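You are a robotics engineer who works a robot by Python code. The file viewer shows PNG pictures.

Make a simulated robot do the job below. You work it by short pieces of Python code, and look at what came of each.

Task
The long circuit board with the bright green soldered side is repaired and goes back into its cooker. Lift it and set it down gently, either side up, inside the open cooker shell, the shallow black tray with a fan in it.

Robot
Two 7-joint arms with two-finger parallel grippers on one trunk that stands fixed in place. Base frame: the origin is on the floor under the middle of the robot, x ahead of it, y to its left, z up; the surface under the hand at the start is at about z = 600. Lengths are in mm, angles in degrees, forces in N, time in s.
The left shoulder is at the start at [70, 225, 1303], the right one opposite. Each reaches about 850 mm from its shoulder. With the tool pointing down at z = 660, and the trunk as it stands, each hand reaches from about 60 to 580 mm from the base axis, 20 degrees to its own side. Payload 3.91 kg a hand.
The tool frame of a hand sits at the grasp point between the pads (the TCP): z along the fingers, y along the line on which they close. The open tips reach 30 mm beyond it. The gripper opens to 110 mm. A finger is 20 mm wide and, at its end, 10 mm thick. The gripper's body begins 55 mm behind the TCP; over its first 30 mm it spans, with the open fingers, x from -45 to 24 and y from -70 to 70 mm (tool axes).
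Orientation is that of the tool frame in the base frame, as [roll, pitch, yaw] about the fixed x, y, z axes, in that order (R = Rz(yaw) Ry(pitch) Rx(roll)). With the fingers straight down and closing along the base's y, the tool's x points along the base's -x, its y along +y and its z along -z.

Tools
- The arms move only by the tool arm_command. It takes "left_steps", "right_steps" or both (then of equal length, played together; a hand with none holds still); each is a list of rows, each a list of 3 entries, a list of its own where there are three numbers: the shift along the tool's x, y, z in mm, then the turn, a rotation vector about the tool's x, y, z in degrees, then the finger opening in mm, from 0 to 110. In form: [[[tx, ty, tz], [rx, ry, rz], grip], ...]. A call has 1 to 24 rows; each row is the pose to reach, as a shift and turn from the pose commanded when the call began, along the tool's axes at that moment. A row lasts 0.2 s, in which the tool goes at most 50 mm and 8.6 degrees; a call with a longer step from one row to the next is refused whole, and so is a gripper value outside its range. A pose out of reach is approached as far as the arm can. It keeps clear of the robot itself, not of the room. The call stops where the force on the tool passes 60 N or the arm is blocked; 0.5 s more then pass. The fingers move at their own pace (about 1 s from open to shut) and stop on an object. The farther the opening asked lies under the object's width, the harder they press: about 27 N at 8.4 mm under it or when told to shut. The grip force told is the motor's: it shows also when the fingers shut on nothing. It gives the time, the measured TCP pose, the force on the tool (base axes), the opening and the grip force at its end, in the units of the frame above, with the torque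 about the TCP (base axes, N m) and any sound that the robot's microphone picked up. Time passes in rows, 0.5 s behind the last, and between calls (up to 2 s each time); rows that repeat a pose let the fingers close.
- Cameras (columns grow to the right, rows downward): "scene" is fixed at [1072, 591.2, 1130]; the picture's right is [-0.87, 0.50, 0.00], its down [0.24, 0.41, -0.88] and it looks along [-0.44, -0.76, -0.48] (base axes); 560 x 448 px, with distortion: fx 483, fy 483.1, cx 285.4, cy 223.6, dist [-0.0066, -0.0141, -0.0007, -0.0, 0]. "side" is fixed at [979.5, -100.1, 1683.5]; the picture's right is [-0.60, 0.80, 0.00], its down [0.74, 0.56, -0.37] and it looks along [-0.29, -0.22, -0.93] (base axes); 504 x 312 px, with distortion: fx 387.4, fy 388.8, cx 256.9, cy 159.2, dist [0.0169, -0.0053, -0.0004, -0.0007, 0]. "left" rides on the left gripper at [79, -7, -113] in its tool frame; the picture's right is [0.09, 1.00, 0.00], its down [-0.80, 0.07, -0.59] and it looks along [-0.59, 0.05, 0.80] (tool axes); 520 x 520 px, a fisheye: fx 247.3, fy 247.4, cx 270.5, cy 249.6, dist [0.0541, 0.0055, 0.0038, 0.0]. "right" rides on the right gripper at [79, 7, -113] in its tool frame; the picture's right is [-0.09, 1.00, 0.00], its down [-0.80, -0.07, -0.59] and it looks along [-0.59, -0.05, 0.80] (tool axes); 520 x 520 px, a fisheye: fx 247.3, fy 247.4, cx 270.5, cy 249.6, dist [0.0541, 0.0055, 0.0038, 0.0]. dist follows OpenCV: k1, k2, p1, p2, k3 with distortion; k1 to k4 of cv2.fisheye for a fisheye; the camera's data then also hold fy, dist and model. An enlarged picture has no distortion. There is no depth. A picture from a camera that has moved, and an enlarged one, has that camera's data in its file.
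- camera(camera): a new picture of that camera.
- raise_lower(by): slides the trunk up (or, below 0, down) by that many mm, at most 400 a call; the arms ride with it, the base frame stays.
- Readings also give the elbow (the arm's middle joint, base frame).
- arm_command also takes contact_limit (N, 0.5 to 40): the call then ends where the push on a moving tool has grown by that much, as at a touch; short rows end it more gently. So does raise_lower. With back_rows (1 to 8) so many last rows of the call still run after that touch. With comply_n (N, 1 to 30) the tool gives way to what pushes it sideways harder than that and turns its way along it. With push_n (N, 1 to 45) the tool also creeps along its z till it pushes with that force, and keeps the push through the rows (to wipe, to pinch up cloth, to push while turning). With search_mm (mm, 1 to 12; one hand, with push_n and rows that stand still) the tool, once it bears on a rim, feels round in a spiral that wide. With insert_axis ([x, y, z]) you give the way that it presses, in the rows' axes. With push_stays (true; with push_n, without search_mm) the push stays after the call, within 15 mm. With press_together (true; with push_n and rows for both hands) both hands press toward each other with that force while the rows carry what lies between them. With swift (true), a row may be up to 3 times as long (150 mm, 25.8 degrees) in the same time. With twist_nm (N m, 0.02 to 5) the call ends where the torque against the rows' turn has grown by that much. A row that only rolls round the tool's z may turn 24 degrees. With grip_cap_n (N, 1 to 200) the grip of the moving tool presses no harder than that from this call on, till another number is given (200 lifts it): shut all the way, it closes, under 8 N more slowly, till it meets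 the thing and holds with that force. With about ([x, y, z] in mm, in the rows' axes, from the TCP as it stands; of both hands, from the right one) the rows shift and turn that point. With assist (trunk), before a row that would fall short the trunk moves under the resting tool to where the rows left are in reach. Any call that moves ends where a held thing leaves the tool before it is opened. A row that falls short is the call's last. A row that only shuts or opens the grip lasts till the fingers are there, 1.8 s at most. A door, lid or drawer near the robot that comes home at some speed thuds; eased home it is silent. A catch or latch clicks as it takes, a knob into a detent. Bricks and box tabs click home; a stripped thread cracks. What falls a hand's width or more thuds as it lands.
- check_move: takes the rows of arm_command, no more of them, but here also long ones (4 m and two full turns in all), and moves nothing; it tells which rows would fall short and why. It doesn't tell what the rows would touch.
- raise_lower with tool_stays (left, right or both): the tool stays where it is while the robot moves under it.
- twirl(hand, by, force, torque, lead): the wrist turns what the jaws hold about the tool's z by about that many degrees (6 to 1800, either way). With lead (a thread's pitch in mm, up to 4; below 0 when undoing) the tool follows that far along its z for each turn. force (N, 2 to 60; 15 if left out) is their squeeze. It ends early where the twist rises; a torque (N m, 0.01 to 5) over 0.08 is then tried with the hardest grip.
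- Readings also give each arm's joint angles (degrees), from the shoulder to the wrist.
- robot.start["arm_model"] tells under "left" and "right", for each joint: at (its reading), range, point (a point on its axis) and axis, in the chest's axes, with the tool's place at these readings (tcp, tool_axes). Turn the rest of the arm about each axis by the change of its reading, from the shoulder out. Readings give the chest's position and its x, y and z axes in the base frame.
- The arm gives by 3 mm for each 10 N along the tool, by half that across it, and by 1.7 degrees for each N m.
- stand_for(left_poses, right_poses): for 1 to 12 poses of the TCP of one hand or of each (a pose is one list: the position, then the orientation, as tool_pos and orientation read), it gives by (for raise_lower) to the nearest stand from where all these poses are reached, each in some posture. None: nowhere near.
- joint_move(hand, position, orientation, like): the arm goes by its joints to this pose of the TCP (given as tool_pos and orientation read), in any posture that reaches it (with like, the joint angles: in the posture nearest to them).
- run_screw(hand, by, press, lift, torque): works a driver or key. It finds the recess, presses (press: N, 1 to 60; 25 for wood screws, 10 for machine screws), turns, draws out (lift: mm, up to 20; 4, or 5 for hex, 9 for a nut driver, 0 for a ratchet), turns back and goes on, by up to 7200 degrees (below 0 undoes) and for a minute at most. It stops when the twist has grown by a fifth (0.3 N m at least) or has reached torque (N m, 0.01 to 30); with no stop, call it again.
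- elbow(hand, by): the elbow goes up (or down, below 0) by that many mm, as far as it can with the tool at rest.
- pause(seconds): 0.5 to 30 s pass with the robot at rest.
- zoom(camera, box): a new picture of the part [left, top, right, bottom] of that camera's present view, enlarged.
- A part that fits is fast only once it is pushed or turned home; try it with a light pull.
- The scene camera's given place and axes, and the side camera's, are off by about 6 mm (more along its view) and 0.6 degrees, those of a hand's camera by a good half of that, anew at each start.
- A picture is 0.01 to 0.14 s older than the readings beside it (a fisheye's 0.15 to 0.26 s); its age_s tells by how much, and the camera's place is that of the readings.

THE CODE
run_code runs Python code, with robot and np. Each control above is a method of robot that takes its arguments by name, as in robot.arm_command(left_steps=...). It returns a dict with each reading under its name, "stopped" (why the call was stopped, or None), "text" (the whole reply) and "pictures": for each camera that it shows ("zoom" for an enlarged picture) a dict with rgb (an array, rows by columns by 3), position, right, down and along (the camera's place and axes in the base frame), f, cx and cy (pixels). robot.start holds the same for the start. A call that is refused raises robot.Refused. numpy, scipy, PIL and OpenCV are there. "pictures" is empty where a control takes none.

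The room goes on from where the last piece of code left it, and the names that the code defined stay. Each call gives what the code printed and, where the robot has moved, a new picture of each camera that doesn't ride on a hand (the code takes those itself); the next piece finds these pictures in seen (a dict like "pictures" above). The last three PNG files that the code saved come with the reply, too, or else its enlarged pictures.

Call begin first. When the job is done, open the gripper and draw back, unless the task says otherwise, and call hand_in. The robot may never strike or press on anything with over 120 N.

Request:
begin()

```text
The code runs in /workdir/runs/start0.
t: 0.0
left_tool_pos: [469.9, 21.0, 891.4]
left_orientation: [179.9, -0.2, -180.0]
left_contact_force: [-0.4, 0.5, 0.3]
left_torque: [0.01, 0.01, -0.02]
left_width: 109.8
left_finger_force: 0.0
left_joint angles: [12.5, -5.9, -27.1, 90.2, 2.1, -103.8, 25.6]
left_elbow: [150.8, 184.3, 1016.5]
right_tool_pos: [407.5, -405.4, 869.7]
right_orientation: [-180.0, -0.1, -179.8]
right_contact_force: [0.0, -0.1, 0.4]
right_torque: [0.03, 0.03, 0.01]
right_width: 110.0
right_finger_force: 0.0
right_joint angles: [19.6, 63.8, -30.8, 92.3, -81.8, -25.1, 101.8]
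right_elbow: [134.3, -489.4, 1174.7]
trunk travel left (down, up): [-798.0, 142.0]
chest position: [4.2, -2.5, 1302.3]
chest axes: [[1.0, 0.0002, -0.0033], [-0.0002, 1.0, 0.002], [0.0033, -0.002, 1.0]]
at 0 s; pictures: scene, side
```

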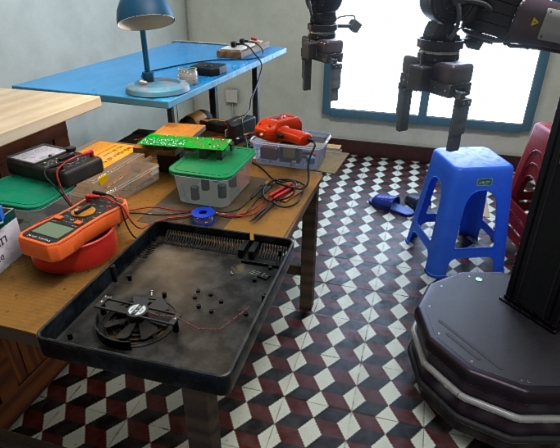

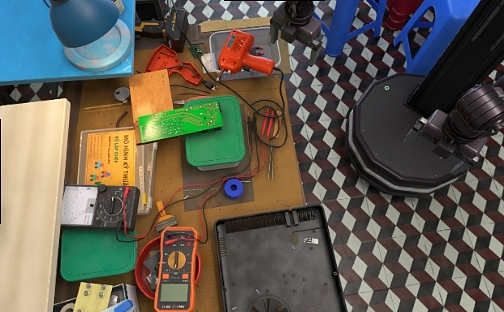

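```python
from PIL import Image
print(robot.start.keys())
for k,v in robot.start['pictures'].items(): print(k,{a:b for a,b in v.items() if a!='rgb'})
a=robot.zoom(camera='scene',box=[120,100,280,228])
b=robot.zoom(camera='side',box=[115,60,265,180])
for n,r in (('a',a),('b',b)):
    p=r['pictures']['zoom']; print({a:b for a,b in p.items() if a!='rgb'}, p['rgb'].shape)
    Image.fromarray(p['rgb']).save(n+'.png')
c=robot.zoom(camera='scene',box=[20,200,320,440])
Image.fromarray(c['pictures']['zoom']['rgb']).save('c.png')
print(robot.start['arm_model'])
```

```text
dict_keys(['stopped', 'text', 't', 'left_tool_pos', 'left_orientation', 'left_contact_force', 'left_torque', 'left_width', 'left_finger_force', 'left_joint angles', 'left_elbow', 'right_tool_pos', 'right_orientation', 'right_contact_force', 'right_torque', 'right_width', 'right_finger_force', 'right_joint angles', 'right_elbow', 'trunk travel left (down, up)', 'chest position', 'chest axes', 'pictures', 'arm_model'])
scene {'position': array([1072. ,  591.2, 1130. ]), 'right': array([-0.8681,  0.4964,  0.    ]), 'down': array([ 0.2361,  0.4129, -0.8796]), 'along': array([-0.4367, -0.7636, -0.4756]), 'f': 483.0, 'cx': 285.4, 'cy': 223.6, 'fy': 483.1, 'dist': array([-0.0066, -0.0141, -0.0007, -0.    ,  0.    ]), 'model': 'radial', 'age_s': 0.016}
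right {'position': array([ 328.8, -397. ,  982.5]), 'right': array([8.530e-02, 9.964e-01, 4.000e-04]), 'down': array([ 0.8015, -0.0688,  0.594 ]), 'along': array([ 0.5919, -0.0504, -0.8045]), 'f': 247.3, 'cx': 270.5, 'cy': 249.6, 'fy': 247.4, 'dist': array([0.0541, 0.0055, 0.0038, 0.    ]), 'model': 'fisheye', 'age_s': 0.223}
left {'position': array([ 391.3,   14.2, 1006.7]), 'right': array([-8.96e-02,  9.96e-01, -6.00e-04]), 'down': array([0.8018, 0.0725, 0.5932]), 'along': array([ 0.5908,  0.0526, -0.8051]), 'f': 247.3, 'cx': 270.5, 'cy': 249.6, 'fy': 247.4, 'dist': array([0.0541, 0.0055, 0.0038, 0.    ]), 'model': 'fisheye', 'age_s': 0.23}
side {'position': array([ 979.5, -100.1, 1683.5]), 'right': array([-0.6003,  0.7998,  0.    ]), 'down': array([ 0.7444,  0.5586, -0.3658]), 'along': array([-0.2926, -0.2196, -0.9307]), 'f': 387.4, 'cx': 256.9, 'cy': 159.2, 'fy': 388.8, 'dist': array([ 0.0169, -0.0053, -0.0004, -0.0007,  0.    ]), 'model': 'radial', 'age_s': 0.019}
{'position': array([1072. ,  591.2, 1130. ]), 'right': array([-0.8681,  0.4964,  0.    ]), 'down': array([ 0.2361,  0.4129, -0.8796]), 'along': array([-0.4367, -0.7636, -0.4756]), 'f': 1679.0, 'cx': 577.2, 'cy': 429.9, 'age_s': 0.016} (445, 560, 3)
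{'position': array([ 979.5, -100.1, 1683.5]), 'right': array([-0.6003,  0.7998,  0.    ]), 'down': array([ 0.7444,  0.5586, -0.3658]), 'along': array([-0.2926, -0.2196, -0.9307]), 'f': 1013.7, 'cx': 426.4, 'cy': 258.3, 'age_s': 0.019} (313, 504, 3)
{'left': {'at': [12.46, -5.89, -27.06, 90.22, 2.09, -103.84, 25.62], 'range': [[-66.0, 170.0], [-23.0, 147.0], [-147.0, 147.0], [2.0, 144.0], [-84.0, 84.0], [-115.0, 115.0], [-172.0, 172.0]], 'point': [[65.7, 157.6, 0.1], [65.7, 227.6, 0.0], [85.3, 218.2, -87.4], [148.2, 187.2, -286.3], [397.1, 56.3, -235.9], [462.7, 24.9, -217.5], [463.0, 24.7, -272.5]], 'axis': [[0.0, -1.0, 0.002], [0.9758, 0.0004, 0.2189], [-0.2177, 0.1046, 0.9704], [-0.4639, -0.8858, -0.0086], [-0.221, 0.1063, 0.9695], [-0.4323, -0.9017, 0.0003], [-0.0055, 0.003, 1.0]], 'slides': [False, False, False, False, False, False, False], 'tcp': [463.8, 24.3, -407.5], 'tool_axes': [[-1.0, -0.0002, -0.0055], [-0.0002, 1.0, -0.003], [0.0055, -0.003, -1.0]]}, 'right': {'at': [19.63, 63.82, -30.8, 92.28, -81.82, -25.06, 101.78], 'range': [[-66.0, 170.0], [-23.0, 147.0], [-147.0, 147.0], [2.0, 144.0], [-84.0, 84.0], [-115.0, 115.0], [-172.0, 172.0]], 'point': [[65.7, -152.4, 0.7], [65.7, -222.4, 0.9], [79.2, -303.2, -36.3], [129.9, -487.4, -125.9], [406.4, -430.7, -169.9], [400.3, -399.9, -238.0], [400.6, -400.2, -293.0]], 'axis': [[0.0, -1.0, 0.002], [-0.9408, -0.0007, -0.3391], [0.1496, -0.8983, -0.4132], [0.2203, -0.3771, 0.8996], [0.1878, -0.8886, -0.4185], [0.9788, 0.2048, 0.0044], [0.0054, -0.0045, -1.0]], 'slides': [False, False, False, False, False, False, False], 'tcp': [401.3, -400.8, -428.0], 'tool_axes': [[-1.0, -0.0007, -0.0054], [-0.0007, 1.0, -0.0045], [0.0054, -0.0045, -1.0]]}}
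at 0 s; pictures: a.png, b.png, c.png
```

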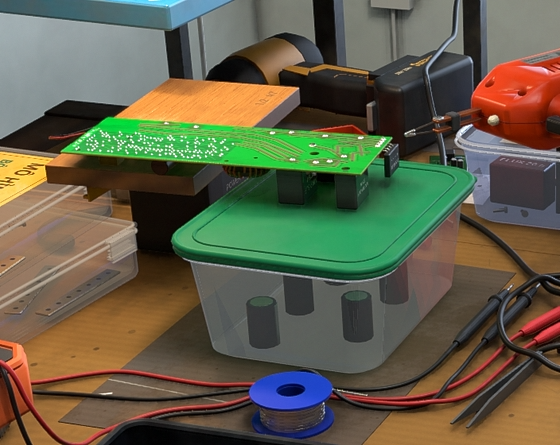

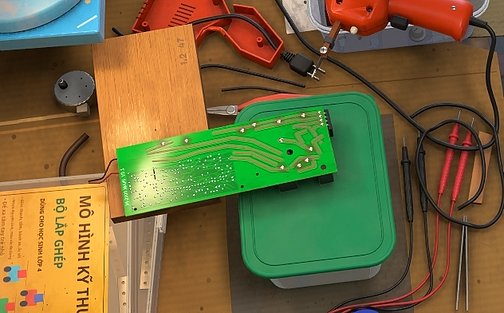

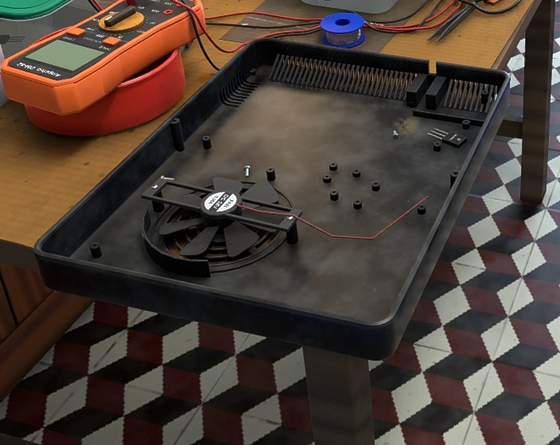

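```python
import cv2
from scipy.spatial.transform import Rotation as Rot
def ray(p,u,v):
    f=p['f']; fy=p.get('fy',f)
    K=np.array([[f,0,p['cx']],[0,fy,p['cy']],[0,0,1.]])
    pt=np.array([[[u,v]]],float)
    m=p.get('model')
    if m=='fisheye': x,y=cv2.fisheye.undistortPoints(pt,K,np.array(p['dist'],float))[0,0]
    elif m=='radial': x,y=cv2.undistortPoints(pt,K,np.array(p['dist'],float))[0,0]
    else: x,y=(u-p['cx'])/f,(v-p['cy'])/fy
    d=x*np.array(p['right'])+y*np.array(p['down'])+np.array(p['along'])
    return np.array(p['position'],float),d/np.linalg.norm(d)
def proj(p,P):
    P=np.atleast_2d(np.array(P,float))-p['position']
    c=np.stack([P@p['right'],P@p['down'],P@p['along']],1)
    f=p['f']; fy=p.get('fy',f)
    K=np.array([[f,0,p['cx']],[0,fy,p['cy']],[0,0,1.]])
    m=p.get('model')
    if m=='fisheye': return cv2.fisheye.projectPoints(c[None],np.zeros(3),np.zeros(3),K,np.array(p['dist'],float))[0][0]
    D=np.array(p['dist'],float) if m=='radial' else np.zeros(5)
    return cv2.projectPoints(c,np.zeros(3),np.zeros(3),K,D)[0][:,0]
def tri(*obs):
    A=np.zeros((3,3));b=np.zeros(3);rs=[ray(*o) for o in obs]
    for o,d in rs:
        M=np.eye(3)-np.outer(d,d);A+=M;b+=M@o
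    P=np.linalg.solve(A,b)
    return P.round(1),[round(float(np.linalg.norm(np.cross(P-o,d))),1) for o,d in rs]
def onz(p,u,v,z):
    o,d=ray(p,u,v); return (o+d*(z-o[2])/d[2]).round(1)
A=a['pictures']['zoom'];B=b['pictures']['zoom'];C=c['pictures']['zoom']
for n,pa,pb in [('nearL',(62,152),(125,216)),('farL',(107,118),(117,149)),('farR',(392,137),(326,109)),('nearR',(368,172),(337,172))]:
    print(n,tri((A,*pa),(B,*pb)))
S=robot.start['pictures']
Image.fromarray(S['left']['rgb']).resize((1040,1040)).save('a.png')
Image.fromarray(S['right']['rgb']).resize((1040,1040)).save('b.png')
d=robot.zoom(camera='side',box=[200,190,370,312]);D=d['pictures']['zoom']
Image.fromarray(D['rgb']).resize((1008,626)).save('c.png')
```

```text
nearL (array([ 823.6, -599.6,  730.8]), [4.9, 4.9])
farL (array([ 772.9, -659.2,  731.3]), [4.0, 4.0])
farR (array([ 602.3, -513.7,  729.8]), [4.3, 4.3])
nearR (array([ 649.9, -457.1,  727.8]), [7.7, 7.7])
at 0 s; pictures: a.png, b.png, c.png
```

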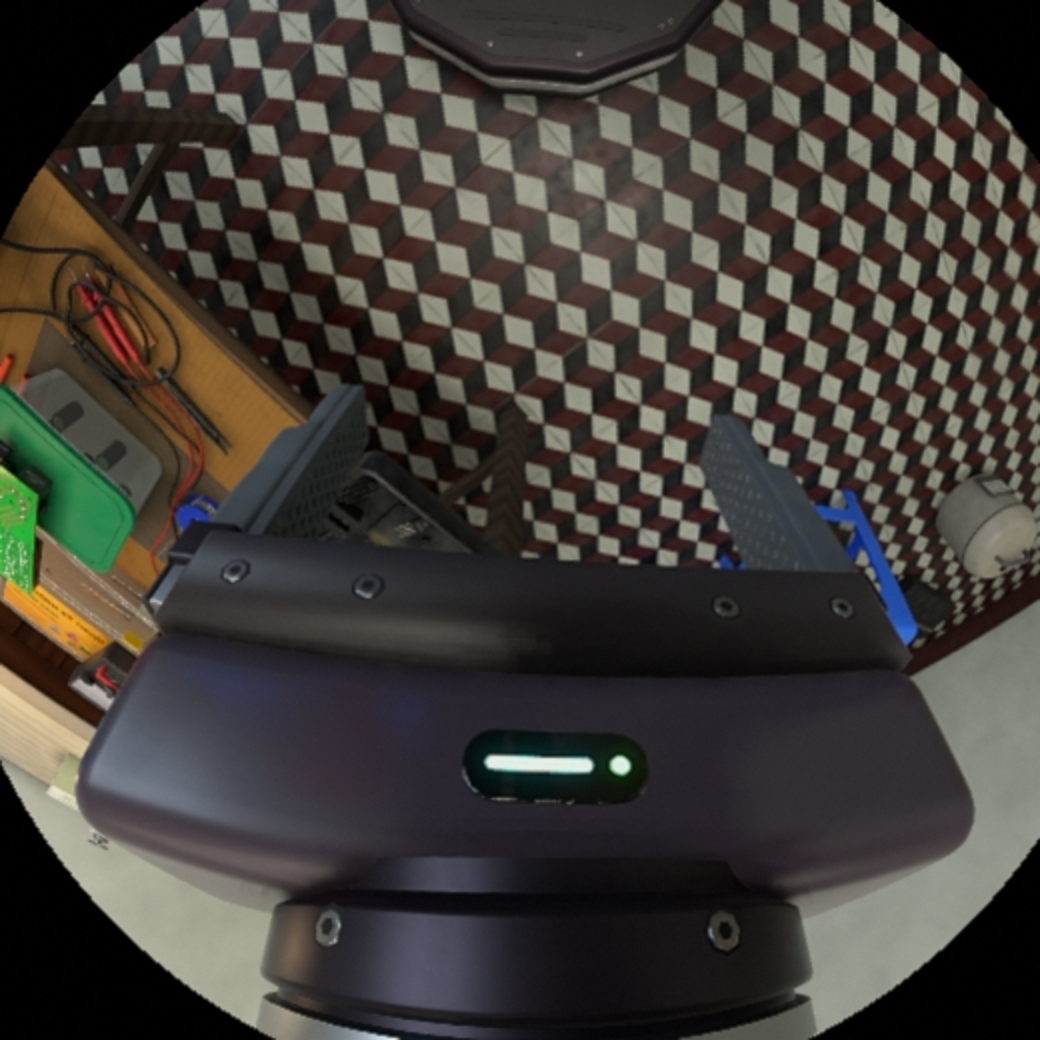

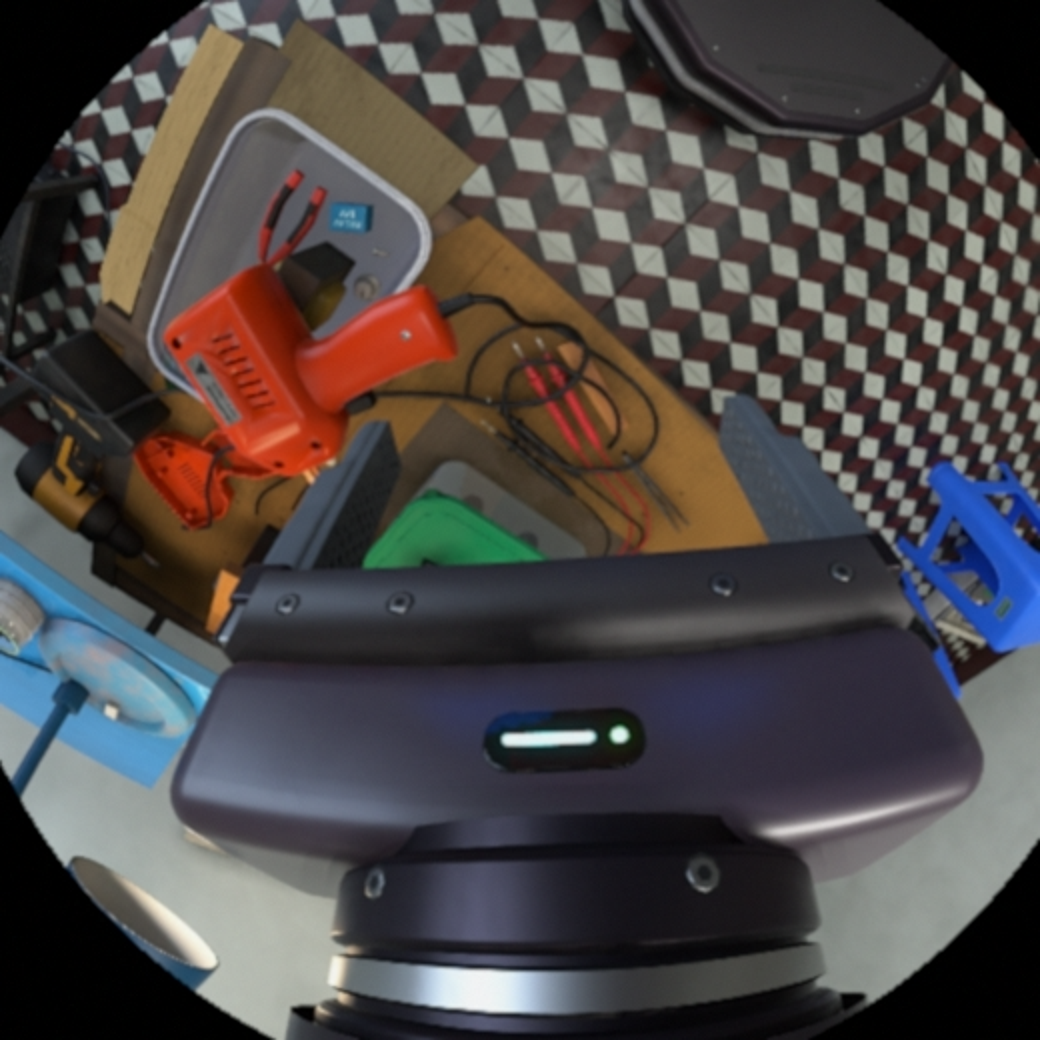

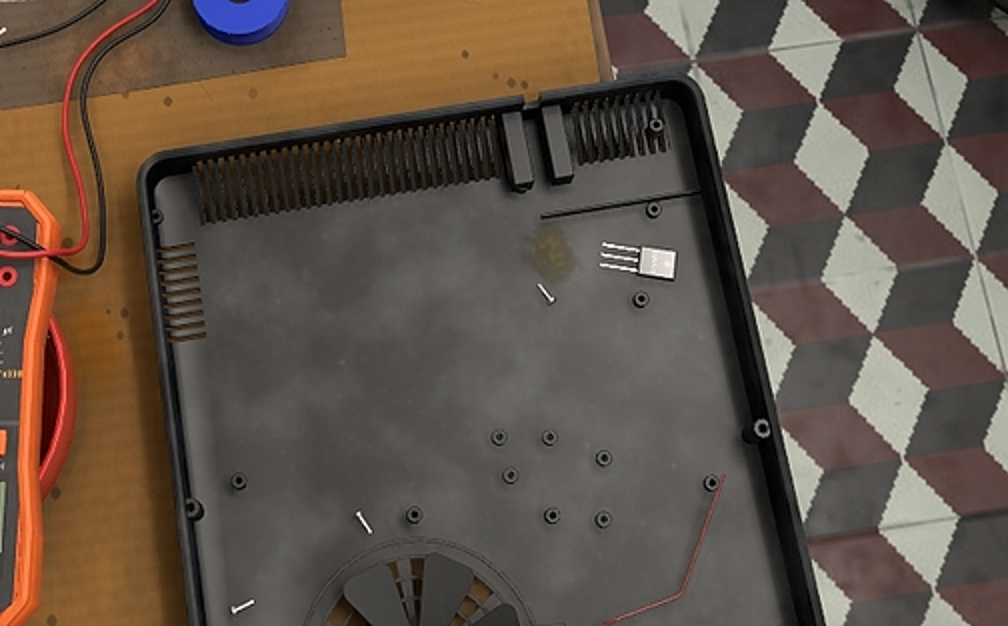

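```python
s=1008/504
def Dp(u,v): return (D,u/s,v/s)
for n,pc,pd in [('rimFL',(258,41),(148,158)),('rimFR',(506,73),(695,78)),('post1',(333,165),(499,436)),('post5',(376,185),(603,519)),('postfan',(270,171),(414,514)),('postL',(206,139),(238,481)),('tallL',(176,121),(193,508)),('trans',(455,139),(657,262)),('screw',(395,133),(545,293)),('spool',(342,21),(240,-5))]:
    print(n,tri((C,*pc),Dp(*pd)))
for n,pc in [('FL',(258,41)),('FR',(506,73)),('NL',(35,250)),('NR',(390,330))]:
    print(n,onz(C,*pc,640))
sd=S['side'];sc=S['scene']
for uv in [(305,200),(285,90),(295,150)]: print('table edge',onz(sd,*uv,600))
for uv in [(0,325),(36,336),(322,175),(292,235)]: print('table edge sc',onz(sc,*uv,600))
e=robot.zoom(camera='scene',box=[130,120,250,190]);E=e['pictures']['zoom']
Image.fromarray(E['rgb']).resize((E['rgb'].shape[1]*2,E['rgb'].shape[0]*2),Image.LANCZOS).save('a.png')
f=robot.zoom(camera='side',box=[128,90,232,155]);F=f['pictures']['zoom']
Image.fromarray(F['rgb']).resize((F['rgb'].shape[1]*2,F['rgb'].shape[0]*2),Image.LANCZOS).save('b.png')
```

```text
rimFL (array([ 861.6, -326.4,  645.6]), [1.2, 1.2])
rimFR (array([ 652.8, -119.7,  647. ]), [1.7, 1.7])
post1 (array([861.1, -96.9, 615.8]), [2.3, 2.3])
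post5 (array([854.4, -29.4, 630.9]), [12.3, 12.3])
postfan (array([ 918.6, -109.4,  621.9]), [2.0, 2.0])
postL (array([ 959., -190.,  624.]), [2.5, 2.5])
tallL (array([ 982.6, -197.8,  648.7]), [2.6, 2.6])
trans (array([737.1, -80.8, 613. ]), [3.0, 3.0])
screw (array([ 786.4, -119.3,  614.4]), [3.0, 3.0])
spool (array([ 756.7, -344.3,  635.9]), [4.8, 4.8])
FL [ 857.9 -336.8  640. ]
FR [ 644.8 -130.1  640. ]
NL [1119.7  -74.7  640. ]
NR [904.8 146.5 640. ]
table edge [ 656.4 -169.1  600. ]
table edge [ 393.1 -426.7  600. ]
table edge [ 545.6 -281.2  600. ]
table edge sc [1175.2 -187.   600. ]
table edge sc [1125.3 -127.9  600. ]
table edge sc [ 351.6 -459.6  600. ]
table edge sc [ 599.  -206.5  600. ]
at 0 s; pictures: a.png, b.png
```

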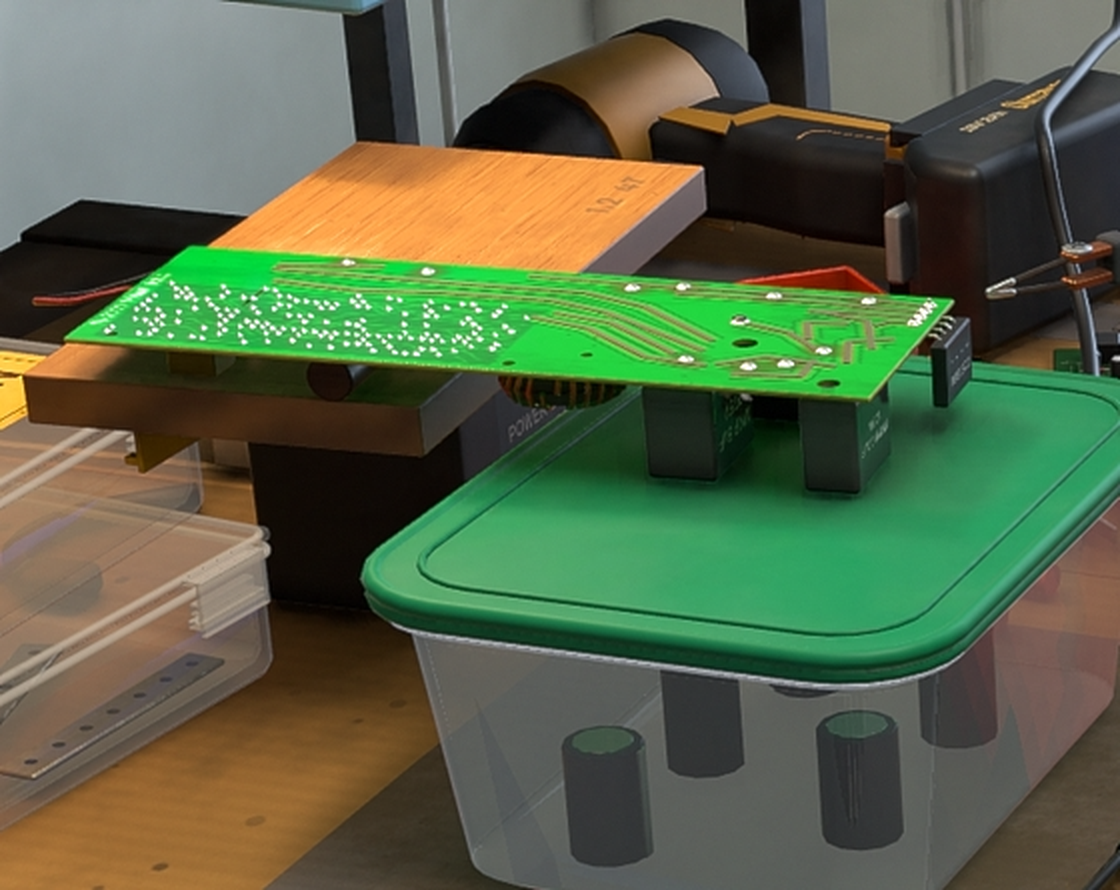

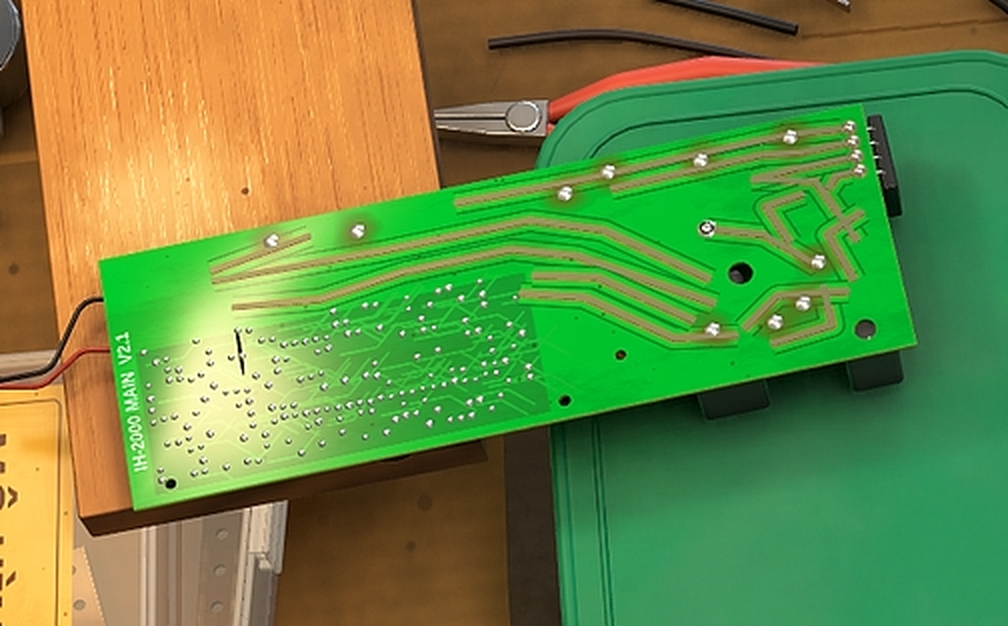

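```python
from scipy.optimize import least_squares
AM=robot.start['arm_model']
def fk(hand,q,chest,cax=None):
    m=AM[hand]; R=np.eye(3); t=np.zeros(3); pts=[]
    for i in range(7):
        p=np.array(m['point'][i]);ax=np.array(m['axis'][i]);ax=ax/np.linalg.norm(ax)
        pts.append(R@p+t)
        Ri=Rot.from_rotvec(ax*np.radians(q[i]-m['at'][i])).as_matrix()
        t=R@(p-Ri@p)+t; R=R@Ri
    tcp=R@np.array(m['tcp'])+t; T=R@np.array(m['tool_axes']).T
    Cx=np.array(robot.start['chest axes']).T if cax is None else np.array(cax).T
    return Cx@tcp+chest, Cx@T, np.array(pts)@Cx.T+chest
print(fk('right',robot.start['right_joint angles'],np.array(robot.start['chest position']))[:2])
def toolR(h,th,camup):
    h=np.radians(h);th=np.radians(th)
    z=np.array([np.sin(th)*np.cos(h),np.sin(th)*np.sin(h),-np.cos(th)])
    y=np.array([-np.sin(h),np.cos(h),0])*(-1 if camup else 1)
    return np.stack([np.cross(y,z),y,z],1)
def rpy(R): return Rot.from_matrix(R).as_euler('xyz',degrees=True).round(2).tolist()
# orthophoto of tray
g=robot.zoom(camera='side',box=[205,195,355,312]);G=g['pictures']['zoom']
O=np.array([861.6,-326.4]);U=np.array([652.8-861.6,-119.7+326.4]);U/=np.linalg.norm(U);V=np.array([U[1],-U[0]])
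print(U,V)
def ortho(p,z,x0,x1,y0,y1,s=3):
    xs=np.arange(x0,x1,1/s);ys=np.arange(y0,y1,1/s)
    X,Y=np.meshgrid(xs,ys)
    P=O+X[...,None]*U+Y[...,None]*V
    P=np.concatenate([P,np.full(X.shape+(1,),z)],2).reshape(-1,3)
    uv=proj(p,P).reshape(X.shape+(2,)).astype(np.float32)
    im=cv2.remap(p['rgb'],uv[...,0],uv[...,1],cv2.INTER_CUBIC)
    im=(255*(im/255.)**0.7).astype(np.uint8)
    for x in range(int(np.ceil(x0/50))*50,int(x1),50):
        cv2.line(im,(int((x-x0)*s),0),(int((x-x0)*s),im.shape[0]),(0,255,255),1);cv2.putText(im,str(x),(int((x-x0)*s)+2,12),0,.45,(255,255,0))
    for y in range(int(np.ceil(y0/50))*50,int(y1),50):
        cv2.line(im,(0,int((y-y0)*s)),(im.shape[1],int((y-y0)*s)),(0,255,255),1);cv2.putText(im,str(y),(2,int((y-y0)*s)-2),0,.45,(255,255,0))
    return im
Image.fromarray(ortho(G,610,-30,330,-30,270)).save('a.png')
Image.fromarray(ortho(C,610,-30,330,-30,400,2.5)).save('b.png')
print('gun',tri((sc,272,125),(sd,236,47)),tri((sc,308,137),(sd,272,68)))
print('lamp',tri((sc,145,10),(sd,85,15)),tri((sc,157,86),(sd,97,50)))
```

```text
(array([ 404.08747469, -402.18682748,  871.98394296]), array([[-1.00001760e+00, -8.48167910e-04,  2.16328791e-03],
       [-8.23129822e-04,  1.00000837e+00, -2.70968827e-03],
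       [-2.16377916e-03, -2.70836973e-03, -1.00002614e+00]]))
[-0.71067153  0.70352397] [0.70352397 0.71067153]
gun (array([ 432.9, -593.5,  723.9]), [5.1, 5.1]) (array([ 409.3, -462.9,  716.9]), [8.9, 8.9])
lamp (array([ 724.2, -744. , 1024.3]), [4.9, 4.9]) (array([ 699.7, -838.7,  812.1]), [12.6, 12.6])
at 0 s; pictures: a.png, b.png
```

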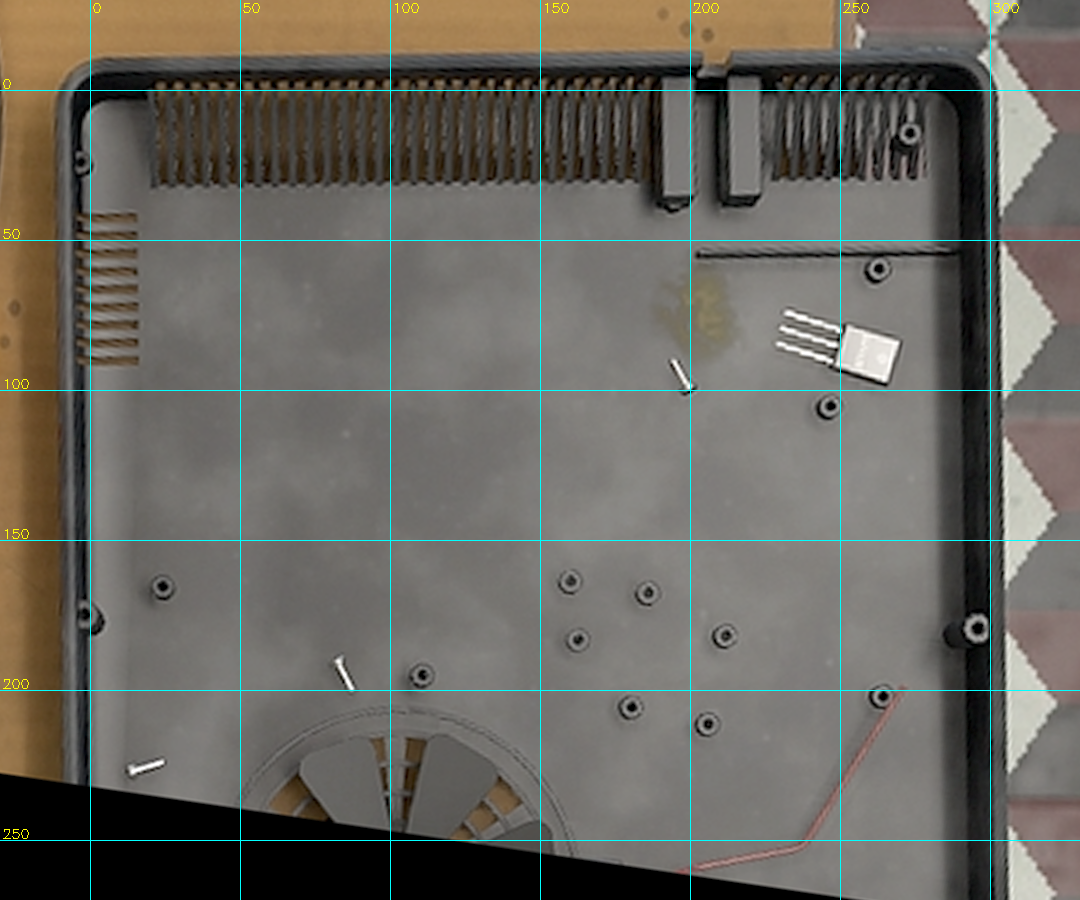

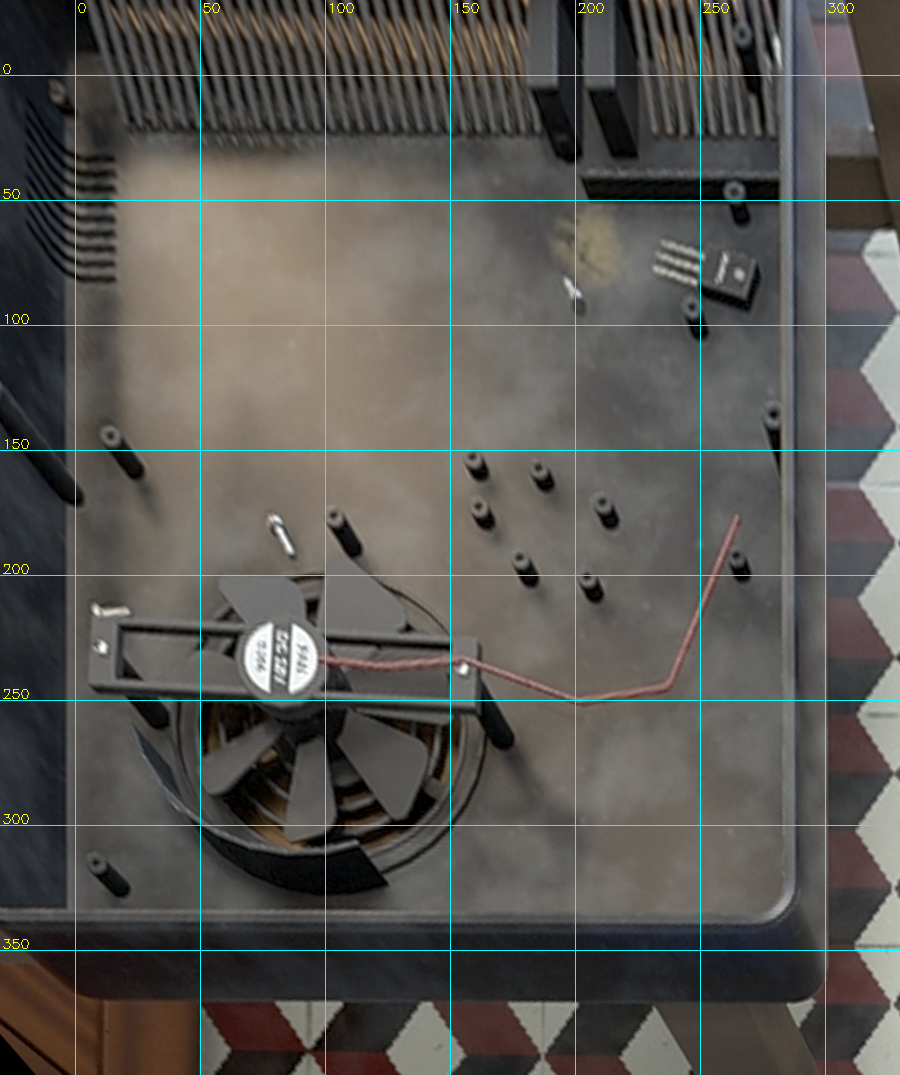

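```python
h=robot.zoom(camera='scene',box=[370,0,520,160]);H=h['pictures']['zoom']
Image.fromarray(H['rgb']).resize((H['rgb'].shape[1]*2,H['rgb'].shape[0]*2),Image.LANCZOS).save('a.png')
h2=robot.zoom(camera='scene',box=[280,0,390,100]);H2=h2['pictures']['zoom']
Image.fromarray(H2['rgb']).resize((H2['rgb'].shape[1]*2,H2['rgb'].shape[0]*2),Image.LANCZOS).save('b.png')
def T2W(u,v,z): return np.array([*(O+u*U+v*V),z])
for camup in (1,0):
  for th in (30,35,40,45,50):
    Rp=toolR(-40,th,camup); P=np.array([680,-530,730])-15*Rp[:,2]
    out=[robot.stand_for(right_poses=[[*P.tolist(),*rpy(Rp)]]).get('by')]
    for hd in (-45,-35,-25):
        R=toolR(hd,th,camup); Q=T2W(190,110,634)-15*R[:,2]
        r=robot.stand_for(right_poses=[[*Q.tolist(),*rpy(R)]])
        out.append(r.get('by'))
    print(camup,th,out)
print(r)
```

```text
1 30 [-400.0, None, None, None]
1 35 [-400.0, None, None, None]
1 40 [-400.0, None, None, None]
1 45 [-400.0, None, None, -500.0]
1 50 [-400.0, None, None, -500.0]
0 30 [-400.0, None, None, None]
0 35 [-400.0, None, None, None]
0 40 [-400.0, None, None, None]
0 45 [-400.0, None, None, -500.0]
0 50 [-400.0, None, None, -500.0]
{'stopped': None, 'text': 'by: -500.0', 'by': -500.0, 'pictures': {}}
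at 0 s; pictures: scene, side, a.png, b.png
```

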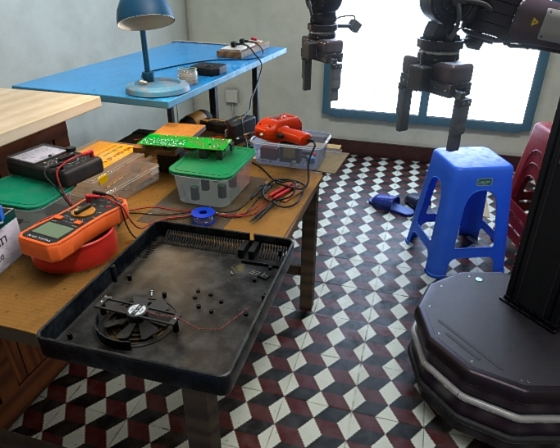

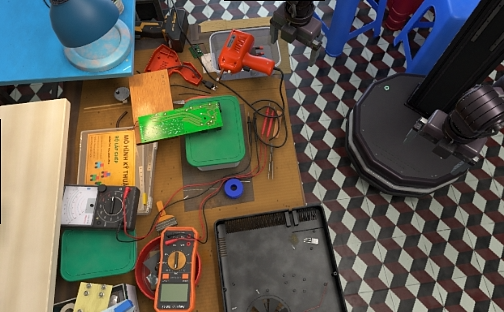

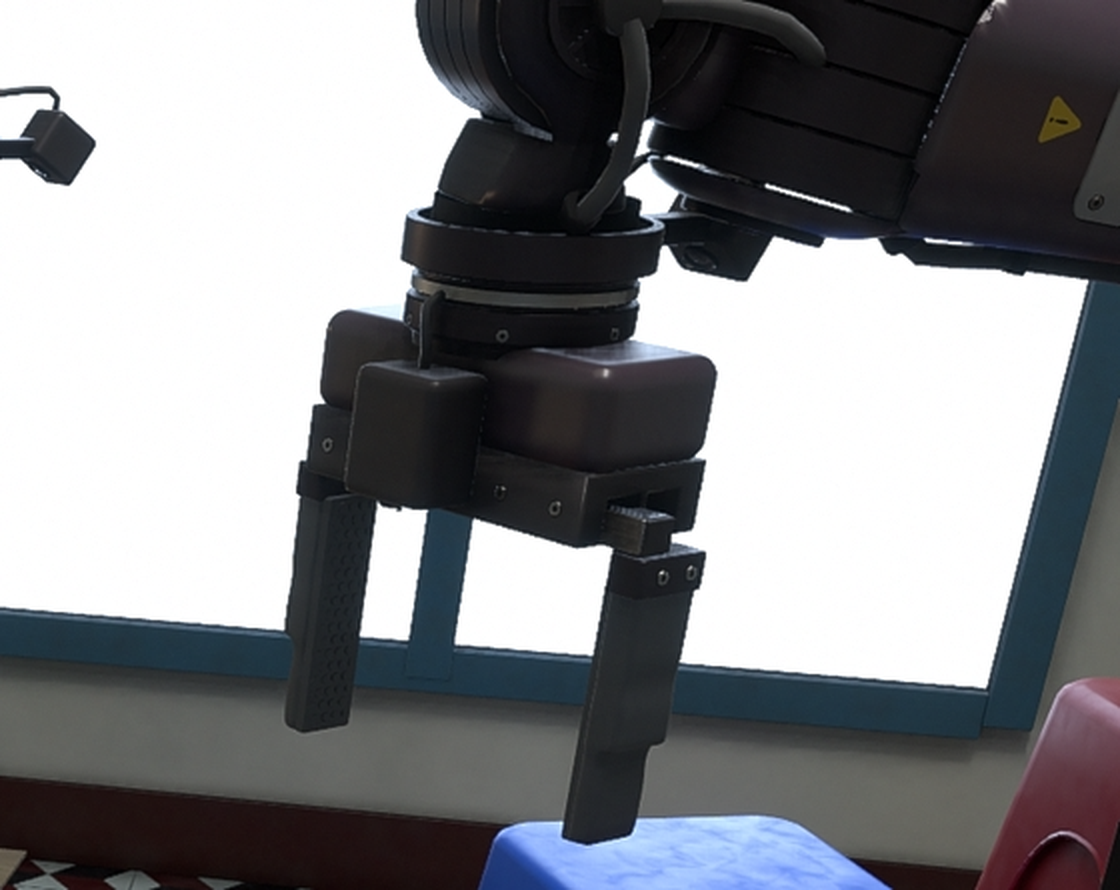

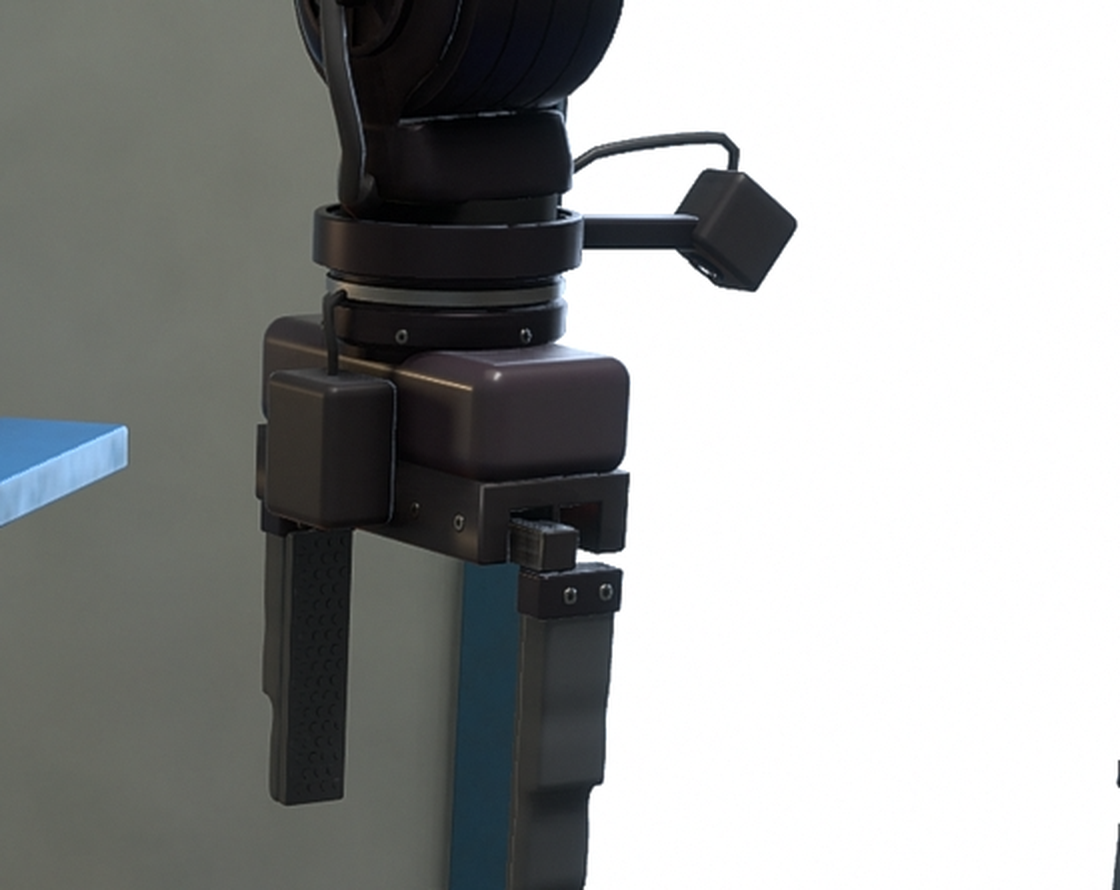

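```python
rng=np.random.default_rng(0)
def ik(hand,P,R,chest,q0=None,n=1,w=0.0):
    lim=np.array(AM[hand]['range']);sols=[]
    for k in range(n):
        x0=np.clip(q0,lim[:,0]+1.1,lim[:,1]-1.1) if (q0 is not None and k==0) else rng.uniform(lim[:,0]+2,lim[:,1]-2)
        def res(q):
            p,T,_=fk(hand,q,chest)
            mid=(q-lim.mean(1))/(lim[:,1]-lim[:,0])*2
            return np.concatenate([p-P,200*Rot.from_matrix(T@R.T).as_rotvec(),w*mid**3])
        s=least_squares(res,x0,bounds=(lim[:,0]+1,lim[:,1]-1),max_nfev=80)
        e=np.linalg.norm(s.fun[:6])
        sols.append((e,s.x))
    return sols
def show(hand,P,R,cz,n=10):
    ch=np.array([4.2,-2.5,cz]);seen_=[]
    so=ik(hand,P,R,ch,n=n,w=1.0)
    for e,q in sorted(so,key=lambda t:t[0]):
        if e>3 and seen_: break
        if any(np.abs(q-s).max()<10 for s in seen_): continue
        seen_.append(q);print('  ',round(e,1),q.round(0),'elbow',fk(hand,q,ch)[2][3].round())
for camup in (1,0):
    print('camup',camup)
    Rp=toolR(-40,50,camup); P=np.array([676,-527,730])-19*Rp[:,2]
    print(' pick');show('right',P,Rp,1000)
    R=toolR(-33,45,camup); Q=T2W(200,112,630)-19*R[:,2]
    print(' place');show('right',Q,R,800)
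L=S['left']
print(onz(L,430,260,450),onz(L,495,265,100))
```

```text
camup 1
 pick
   0.0 [ 41.  53. -31.  75. -36. -56. -87.] elbow [ 206. -459.  869.]
   0.0 [  33.   46.  -17.   76.  -28.  -60. -103.] elbow [ 201. -438.  834.]
   0.0 [ 61.  60. -62.  73. -42. -46. -65.] elbow [ 219. -476.  928.]
   0.0 [-65. 135.  28.  75. -35. -20. -19.] elbow [ 276. -430. 1077.]
 place
   0.0 [ 78.  -3. -47.  33. -29. -76. -90.] elbow [ 365. -193.  750.]
   0.1 [  71.   -5.  -42.   38.    4.  -79. -122.] elbow [ 357. -185.  719.]
camup 0
 pick
   0.0 [ 31.  43. -12.  77. -23. -62.  69.] elbow [ 200. -428.  820.]
   0.0 [ 49.  57. -44.  74. -40. -51. 104.] elbow [ 211. -469.  896.]
   0.0 [-65. 135.  28.  75. -35. -20. 161.] elbow [ 276. -430. 1077.]
   0.0 [ 65.  61. -67.  73. -43. -45. 118.] elbow [ 221. -477.  938.]
 place
   0.0 [ 75.  -3. -45.  36. -19. -78.  80.] elbow [ 362. -195.  737.]
   0.0 [ 95. -22. 106.  10.  50.  42. -66.] elbow [ 355. -130.  818.]
   0.0 [ 71.  -5. -42.  38.   6. -79.  56.] elbow [ 356. -184.  719.]
[794.9 575.5 450. ] [1049.3 1494.   100. ]
at 0 s; pictures: none, as the robot has not moved
```

```python
last=dict(robot.start)
def upd(r):
    for k,v in r.items():
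        if k!='pictures': last[k]=v
    return r
def pose(hand):
    return np.array(last[hand+'_tool_pos'],float),Rot.from_euler('xyz',last[hand+'_orientation'],degrees=True).as_matrix()
def rows_to(hand,P,R,grip,step=25,ang=5,ease=True):
    p0,R0=pose(hand)
    if R is None: R=R0
    d=R0.T@(np.array(P,float)-p0); rv=Rot.from_matrix(R0.T@R).as_rotvec(degrees=True)
    n=int(max(1,np.ceil(np.linalg.norm(d)/step),np.ceil(np.linalg.norm(rv)/ang)))
    return [[(d*k/n).tolist(),(rv*k/n).tolist(),grip] for k in range(1,n+1)]
def brief(hand):
    print(hand,last['t'],last[hand+'_tool_pos'],last[hand+'_orientation'],'F',last[hand+'_contact_force'],'T',last[hand+'_torque'],'w',last[hand+'_width'],last[hand+'_finger_force'],'q',last[hand+'_joint angles'],'el',last[hand+'_elbow'],'chest',last.get('chest position'),'stop',last['stopped'])
def goto(hand,P,R,grip,step=25,ang=5,**kw):
    for it in range(6):
        rows=rows_to(hand,P,R,grip,step,ang)
        r=upd(robot.arm_command(**{hand+'_steps':rows[:24]},**kw))
        if r['stopped'] or len(rows)<=24: break
    brief(hand)
    return r
def chk(hand,P,R,grip=110):
    rows=rows_to(hand,P,R,grip,1e9,1e9)
    print(robot.check_move(**{hand+'_steps':rows})['text'])
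chk('left',[400,300,920],None)
r=goto('left',[400,300,920],None,110,step=35)
print(r['text'])
r=goto('right',[430,-400,950],None,110)
r=upd(robot.raise_lower(by=-200,tool_stays='right'));brief('right');brief('left')
chk('right',[470,-400,930],toolR(-40,0,1))
```

```text
left hand would fall short: row 1 (row 1: the arm would meet the robot's body; short by 263.0 mm and 0.0 degrees; another posture of the arm reaches the last pose; with assist the robot looks for a place from which the rows are in reach)
left 1.8 [458.3, 68.4, 894.4] [179.9, -0.2, -180.0] F [-0.1, -0.3, 0.5] T [-0.01, -0.03, 0.03] w 109.8 0.1 q [7.2, -5.1, -18.5, 97.2, -9.5, -105.8, 28.2] el [125.6, 194.5, 1009.6] chest [4.0, -2.4, 1301.8] stop None
t: 1.8
left_tool_pos: [458.3, 68.4, 894.4]
left_orientation: [179.9, -0.2, -180.0]
left_contact_force: [-0.1, -0.3, 0.5]
left_torque: [-0.01, -0.03, 0.03]
left_width: 109.8
left_finger_force: 0.1
left_joint angles: [7.2, -5.1, -18.5, 97.2, -9.5, -105.8, 28.2]
left_elbow: [125.6, 194.5, 1009.6]
left hand out of reach, approached as far as the arm can: row 2 (row 2: the arm would meet the robot's body; short by 18.0 mm and 0.0 degrees)
right_tool_pos: [407.2, -405.4, 869.7]
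right_orientation: [-180.0, -0.1, -179.8]
right_contact_force: [-0.4, 1.0, 0.2]
right_torque: [0.0, -0.03, 0.01]
right_width: 110.0
right_finger_force: 0.0
right_joint angles: [19.7, 63.8, -30.8, 92.2, -81.9, -25.0, 101.8]
right_elbow: [134.3, -489.4, 1174.7]
left joints allow a turn about the tool's z of: [0.0, -190.0]
trunk travel left (down, up): [-798.0, 142.0]
chest position: [4.0, -2.4, 1301.8]
chest axes: [[1.0, 0.0, -0.0032], [0.0, 1.0, 0.0019], [0.0032, -0.0019, 1.0]]
right 3.7 [428.7, -395.3, 952.5] [-180.0, -0.1, -179.8] F [0.8, 0.1, -0.8] T [0.0, 0.04, -0.02] w 110.0 0.1 q [55.7, 72.3, -64.3, 98.3, -84.1, -10.9, 113.1] el [163.2, -504.7, 1248.9] chest [4.2, -2.6, 1305.1] stop None
right 7.2 [427.7, -394.6, 953.2] [-180.0, -0.1, -179.8] F [-0.2, 0.0, -0.9] T [-0.02, -0.04, 0.0] w 110.0 0.1 q [143.9, 67.7, -142.3, 106.6, -84.1, 16.9, 121.0] el [156.9, -498.5, 1239.8] chest [4.4, -1.4, 1146.8] stop None
left 7.2 [458.5, 67.4, 739.9] [179.9, -0.2, -180.0] F [0.7, 0.6, 0.5] T [-0.03, -0.02, -0.02] w 109.8 0.0 q [7.2, -5.3, -18.3, 97.0, -10.2, -105.7, 28.6] el [126.4, 191.8, 853.6] chest [4.4, -1.4, 1146.8] stop None
every row is in reach
at 7 s; pictures: scene, side
```

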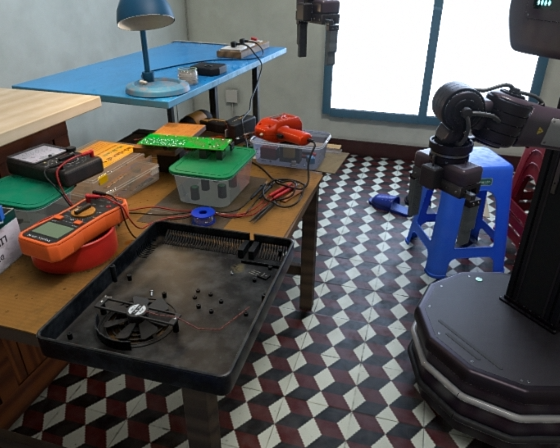

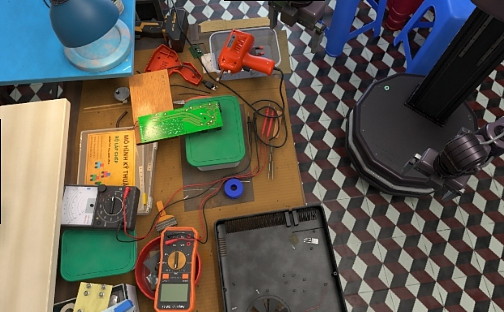

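```python
r=goto('left',[530,90,770],toolR(0,40,0),110)
chk('left',[520,320,800],toolR(10,50,0))
r=goto('left',[520,320,800],toolR(10,50,0),110,step=35)
Rv=toolR(-40,45,1);Pv=np.array([540,-400,950.])
ch=np.array(last['chest position'])
e,q=ik('right',Pv,Rv,ch,q0=np.array([41,53,-31,75,-36,-56,-87.]),w=1.0)[0];print(e,q.round())
q0=np.array(last['right_joint angles'])
for t in np.linspace(0,1,9):
    p,T,pts=fk('right',q0+(q-q0)*t,ch);print(p.round(),pts[3].round(),pts[5].round())
```

```text
left 9.6 [529.1, 90.7, 768.8] [179.9, 40.3, -179.8] F [0.5, -0.8, 0.5] T [0.02, 0.05, -0.01] w 109.8 0.0 q [14.3, 26.7, -45.0, 106.9, 4.8, -70.2, 46.5] el [149.8, 344.2, 884.9] chest [4.3, -0.9, 1146.9] stop None
every row is in reach
left 11.6 [523.4, 320.7, 801.4] [-179.2, 49.8, -170.0] F [-0.3, -0.2, -0.1] T [0.0, 0.01, 0.0] w 109.8 0.1 q [-12.9, 40.4, -3.6, 116.3, -13.8, -51.2, 55.0] el [37.7, 416.9, 920.2] chest [2.5, -0.8, 1146.2] stop None
0.004824024479153734 [  14.   21.   13.  115.  -40.  -94. -113.]
[ 424. -393.  955.] [ 155. -496. 1238.] [ 424. -393. 1145.]
[ 497. -337.  966.] [ 199. -480. 1233.] [ 450. -320. 1149.]
[ 554. -247.  981.] [ 241. -461. 1209.] [ 461. -244. 1147.]
[ 586. -152. 1009.] [ 275. -441. 1168.] [ 459. -178. 1147.]
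[ 602.  -88. 1051.] [ 293. -420. 1112.] [ 450. -136. 1155.]
[ 617.  -85. 1092.] [ 291. -399. 1048.] [ 447. -129. 1165.]
[ 630. -151. 1099.] [ 268. -378.  984.] [ 452. -160. 1164.]
[ 617. -269. 1048.] [ 222. -357.  926.] [ 455. -225. 1139.]
[ 540. -400.  950.] [ 157. -336.  882.] [ 437. -314. 1084.]
at 12 s; pictures: scene, side
```

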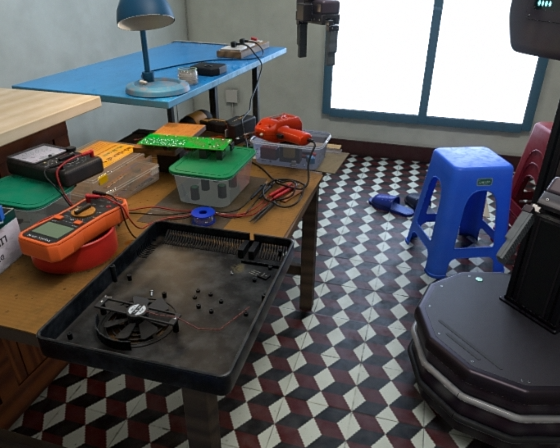

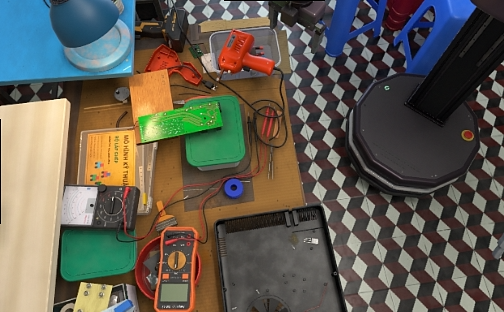

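```python
r=goto('right',[490,-390,920],toolR(-40,0,1),110,ang=7)
chk('right',[590,-455,880],toolR(-40,45,1))
r=goto('right',[590,-455,880],toolR(-40,45,1),110)
print(r['text'])
def snap(cam,fn=None,sc=2):
    p=robot.camera(camera=cam)['pictures'][cam]
    if fn: Image.fromarray(p['rgb']).resize((p['rgb'].shape[1]*sc,p['rgb'].shape[0]*sc),Image.LANCZOS).save(fn)
    return p
def zm(cam,box,fn=None,sc=2):
    p=robot.zoom(camera=cam,box=[int(x) for x in box])['pictures']['zoom']
    if fn: Image.fromarray(p['rgb']).resize((p['rgb'].shape[1]*sc,p['rgb'].shape[0]*sc),Image.LANCZOS).save(fn)
    return p
R1=snap('right','a.png')
```

```text
right 16.4 [489.2, -389.1, 921.5] [180.0, 0.1, -40.1] F [0.4, 0.0, -0.2] T [0.0, 0.0, -0.02] w 110.0 0.0 q [129.6, 56.8, -138.6, 93.4, -74.8, 19.6, -19.6] el [214.9, -467.6, 1247.6] chest [3.8, -0.2, 1147.5] stop None
every row is in reach
right 19.0 [590.0, -457.5, 879.8] [-179.8, -45.1, -40.2] F [0.9, 0.6, -0.5] T [-0.01, -0.01, 0.01] w 110.0 0.1 q [104.5, 64.7, -120.4, 95.5, -54.1, -37.5, -25.7] el [210.1, -487.6, 1171.5] chest [3.4, 0.2, 1145.8] stop None
t: 19.0
left_tool_pos: [520.9, 319.7, 801.4]
left_orientation: [-179.9, 50.0, -170.4]
left_contact_force: [0.4, 0.0, 0.1]
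left_torque: [0.0, 0.0, 0.03]
left_width: 109.8
left_finger_force: 0.0
left_joint angles: [-13.0, 40.7, -4.0, 116.5, -12.7, -51.4, 54.3]
left_elbow: [36.1, 421.1, 919.9]
right_tool_pos: [590.0, -457.5, 879.8]
right_orientation: [-179.8, -45.1, -40.2]
right_contact_force: [0.9, 0.6, -0.5]
right_torque: [-0.01, -0.01, 0.01]
right_width: 110.0
right_finger_force: 0.1
right_joint angles: [104.5, 64.7, -120.4, 95.5, -54.1, -37.5, -25.7]
right_elbow: [210.1, -487.6, 1171.5]
right joints allow a turn about the tool's z of: [210.0, -150.0]
trunk travel left (down, up): [-641.0, 299.0]
chest position: [3.4, 0.2, 1145.8]
chest axes: [[1.0, 0.0, -0.003], [0.0, 1.0, 0.0003], [0.003, -0.0003, 1.0]]
at 19 s; pictures: scene, side, a.png
```

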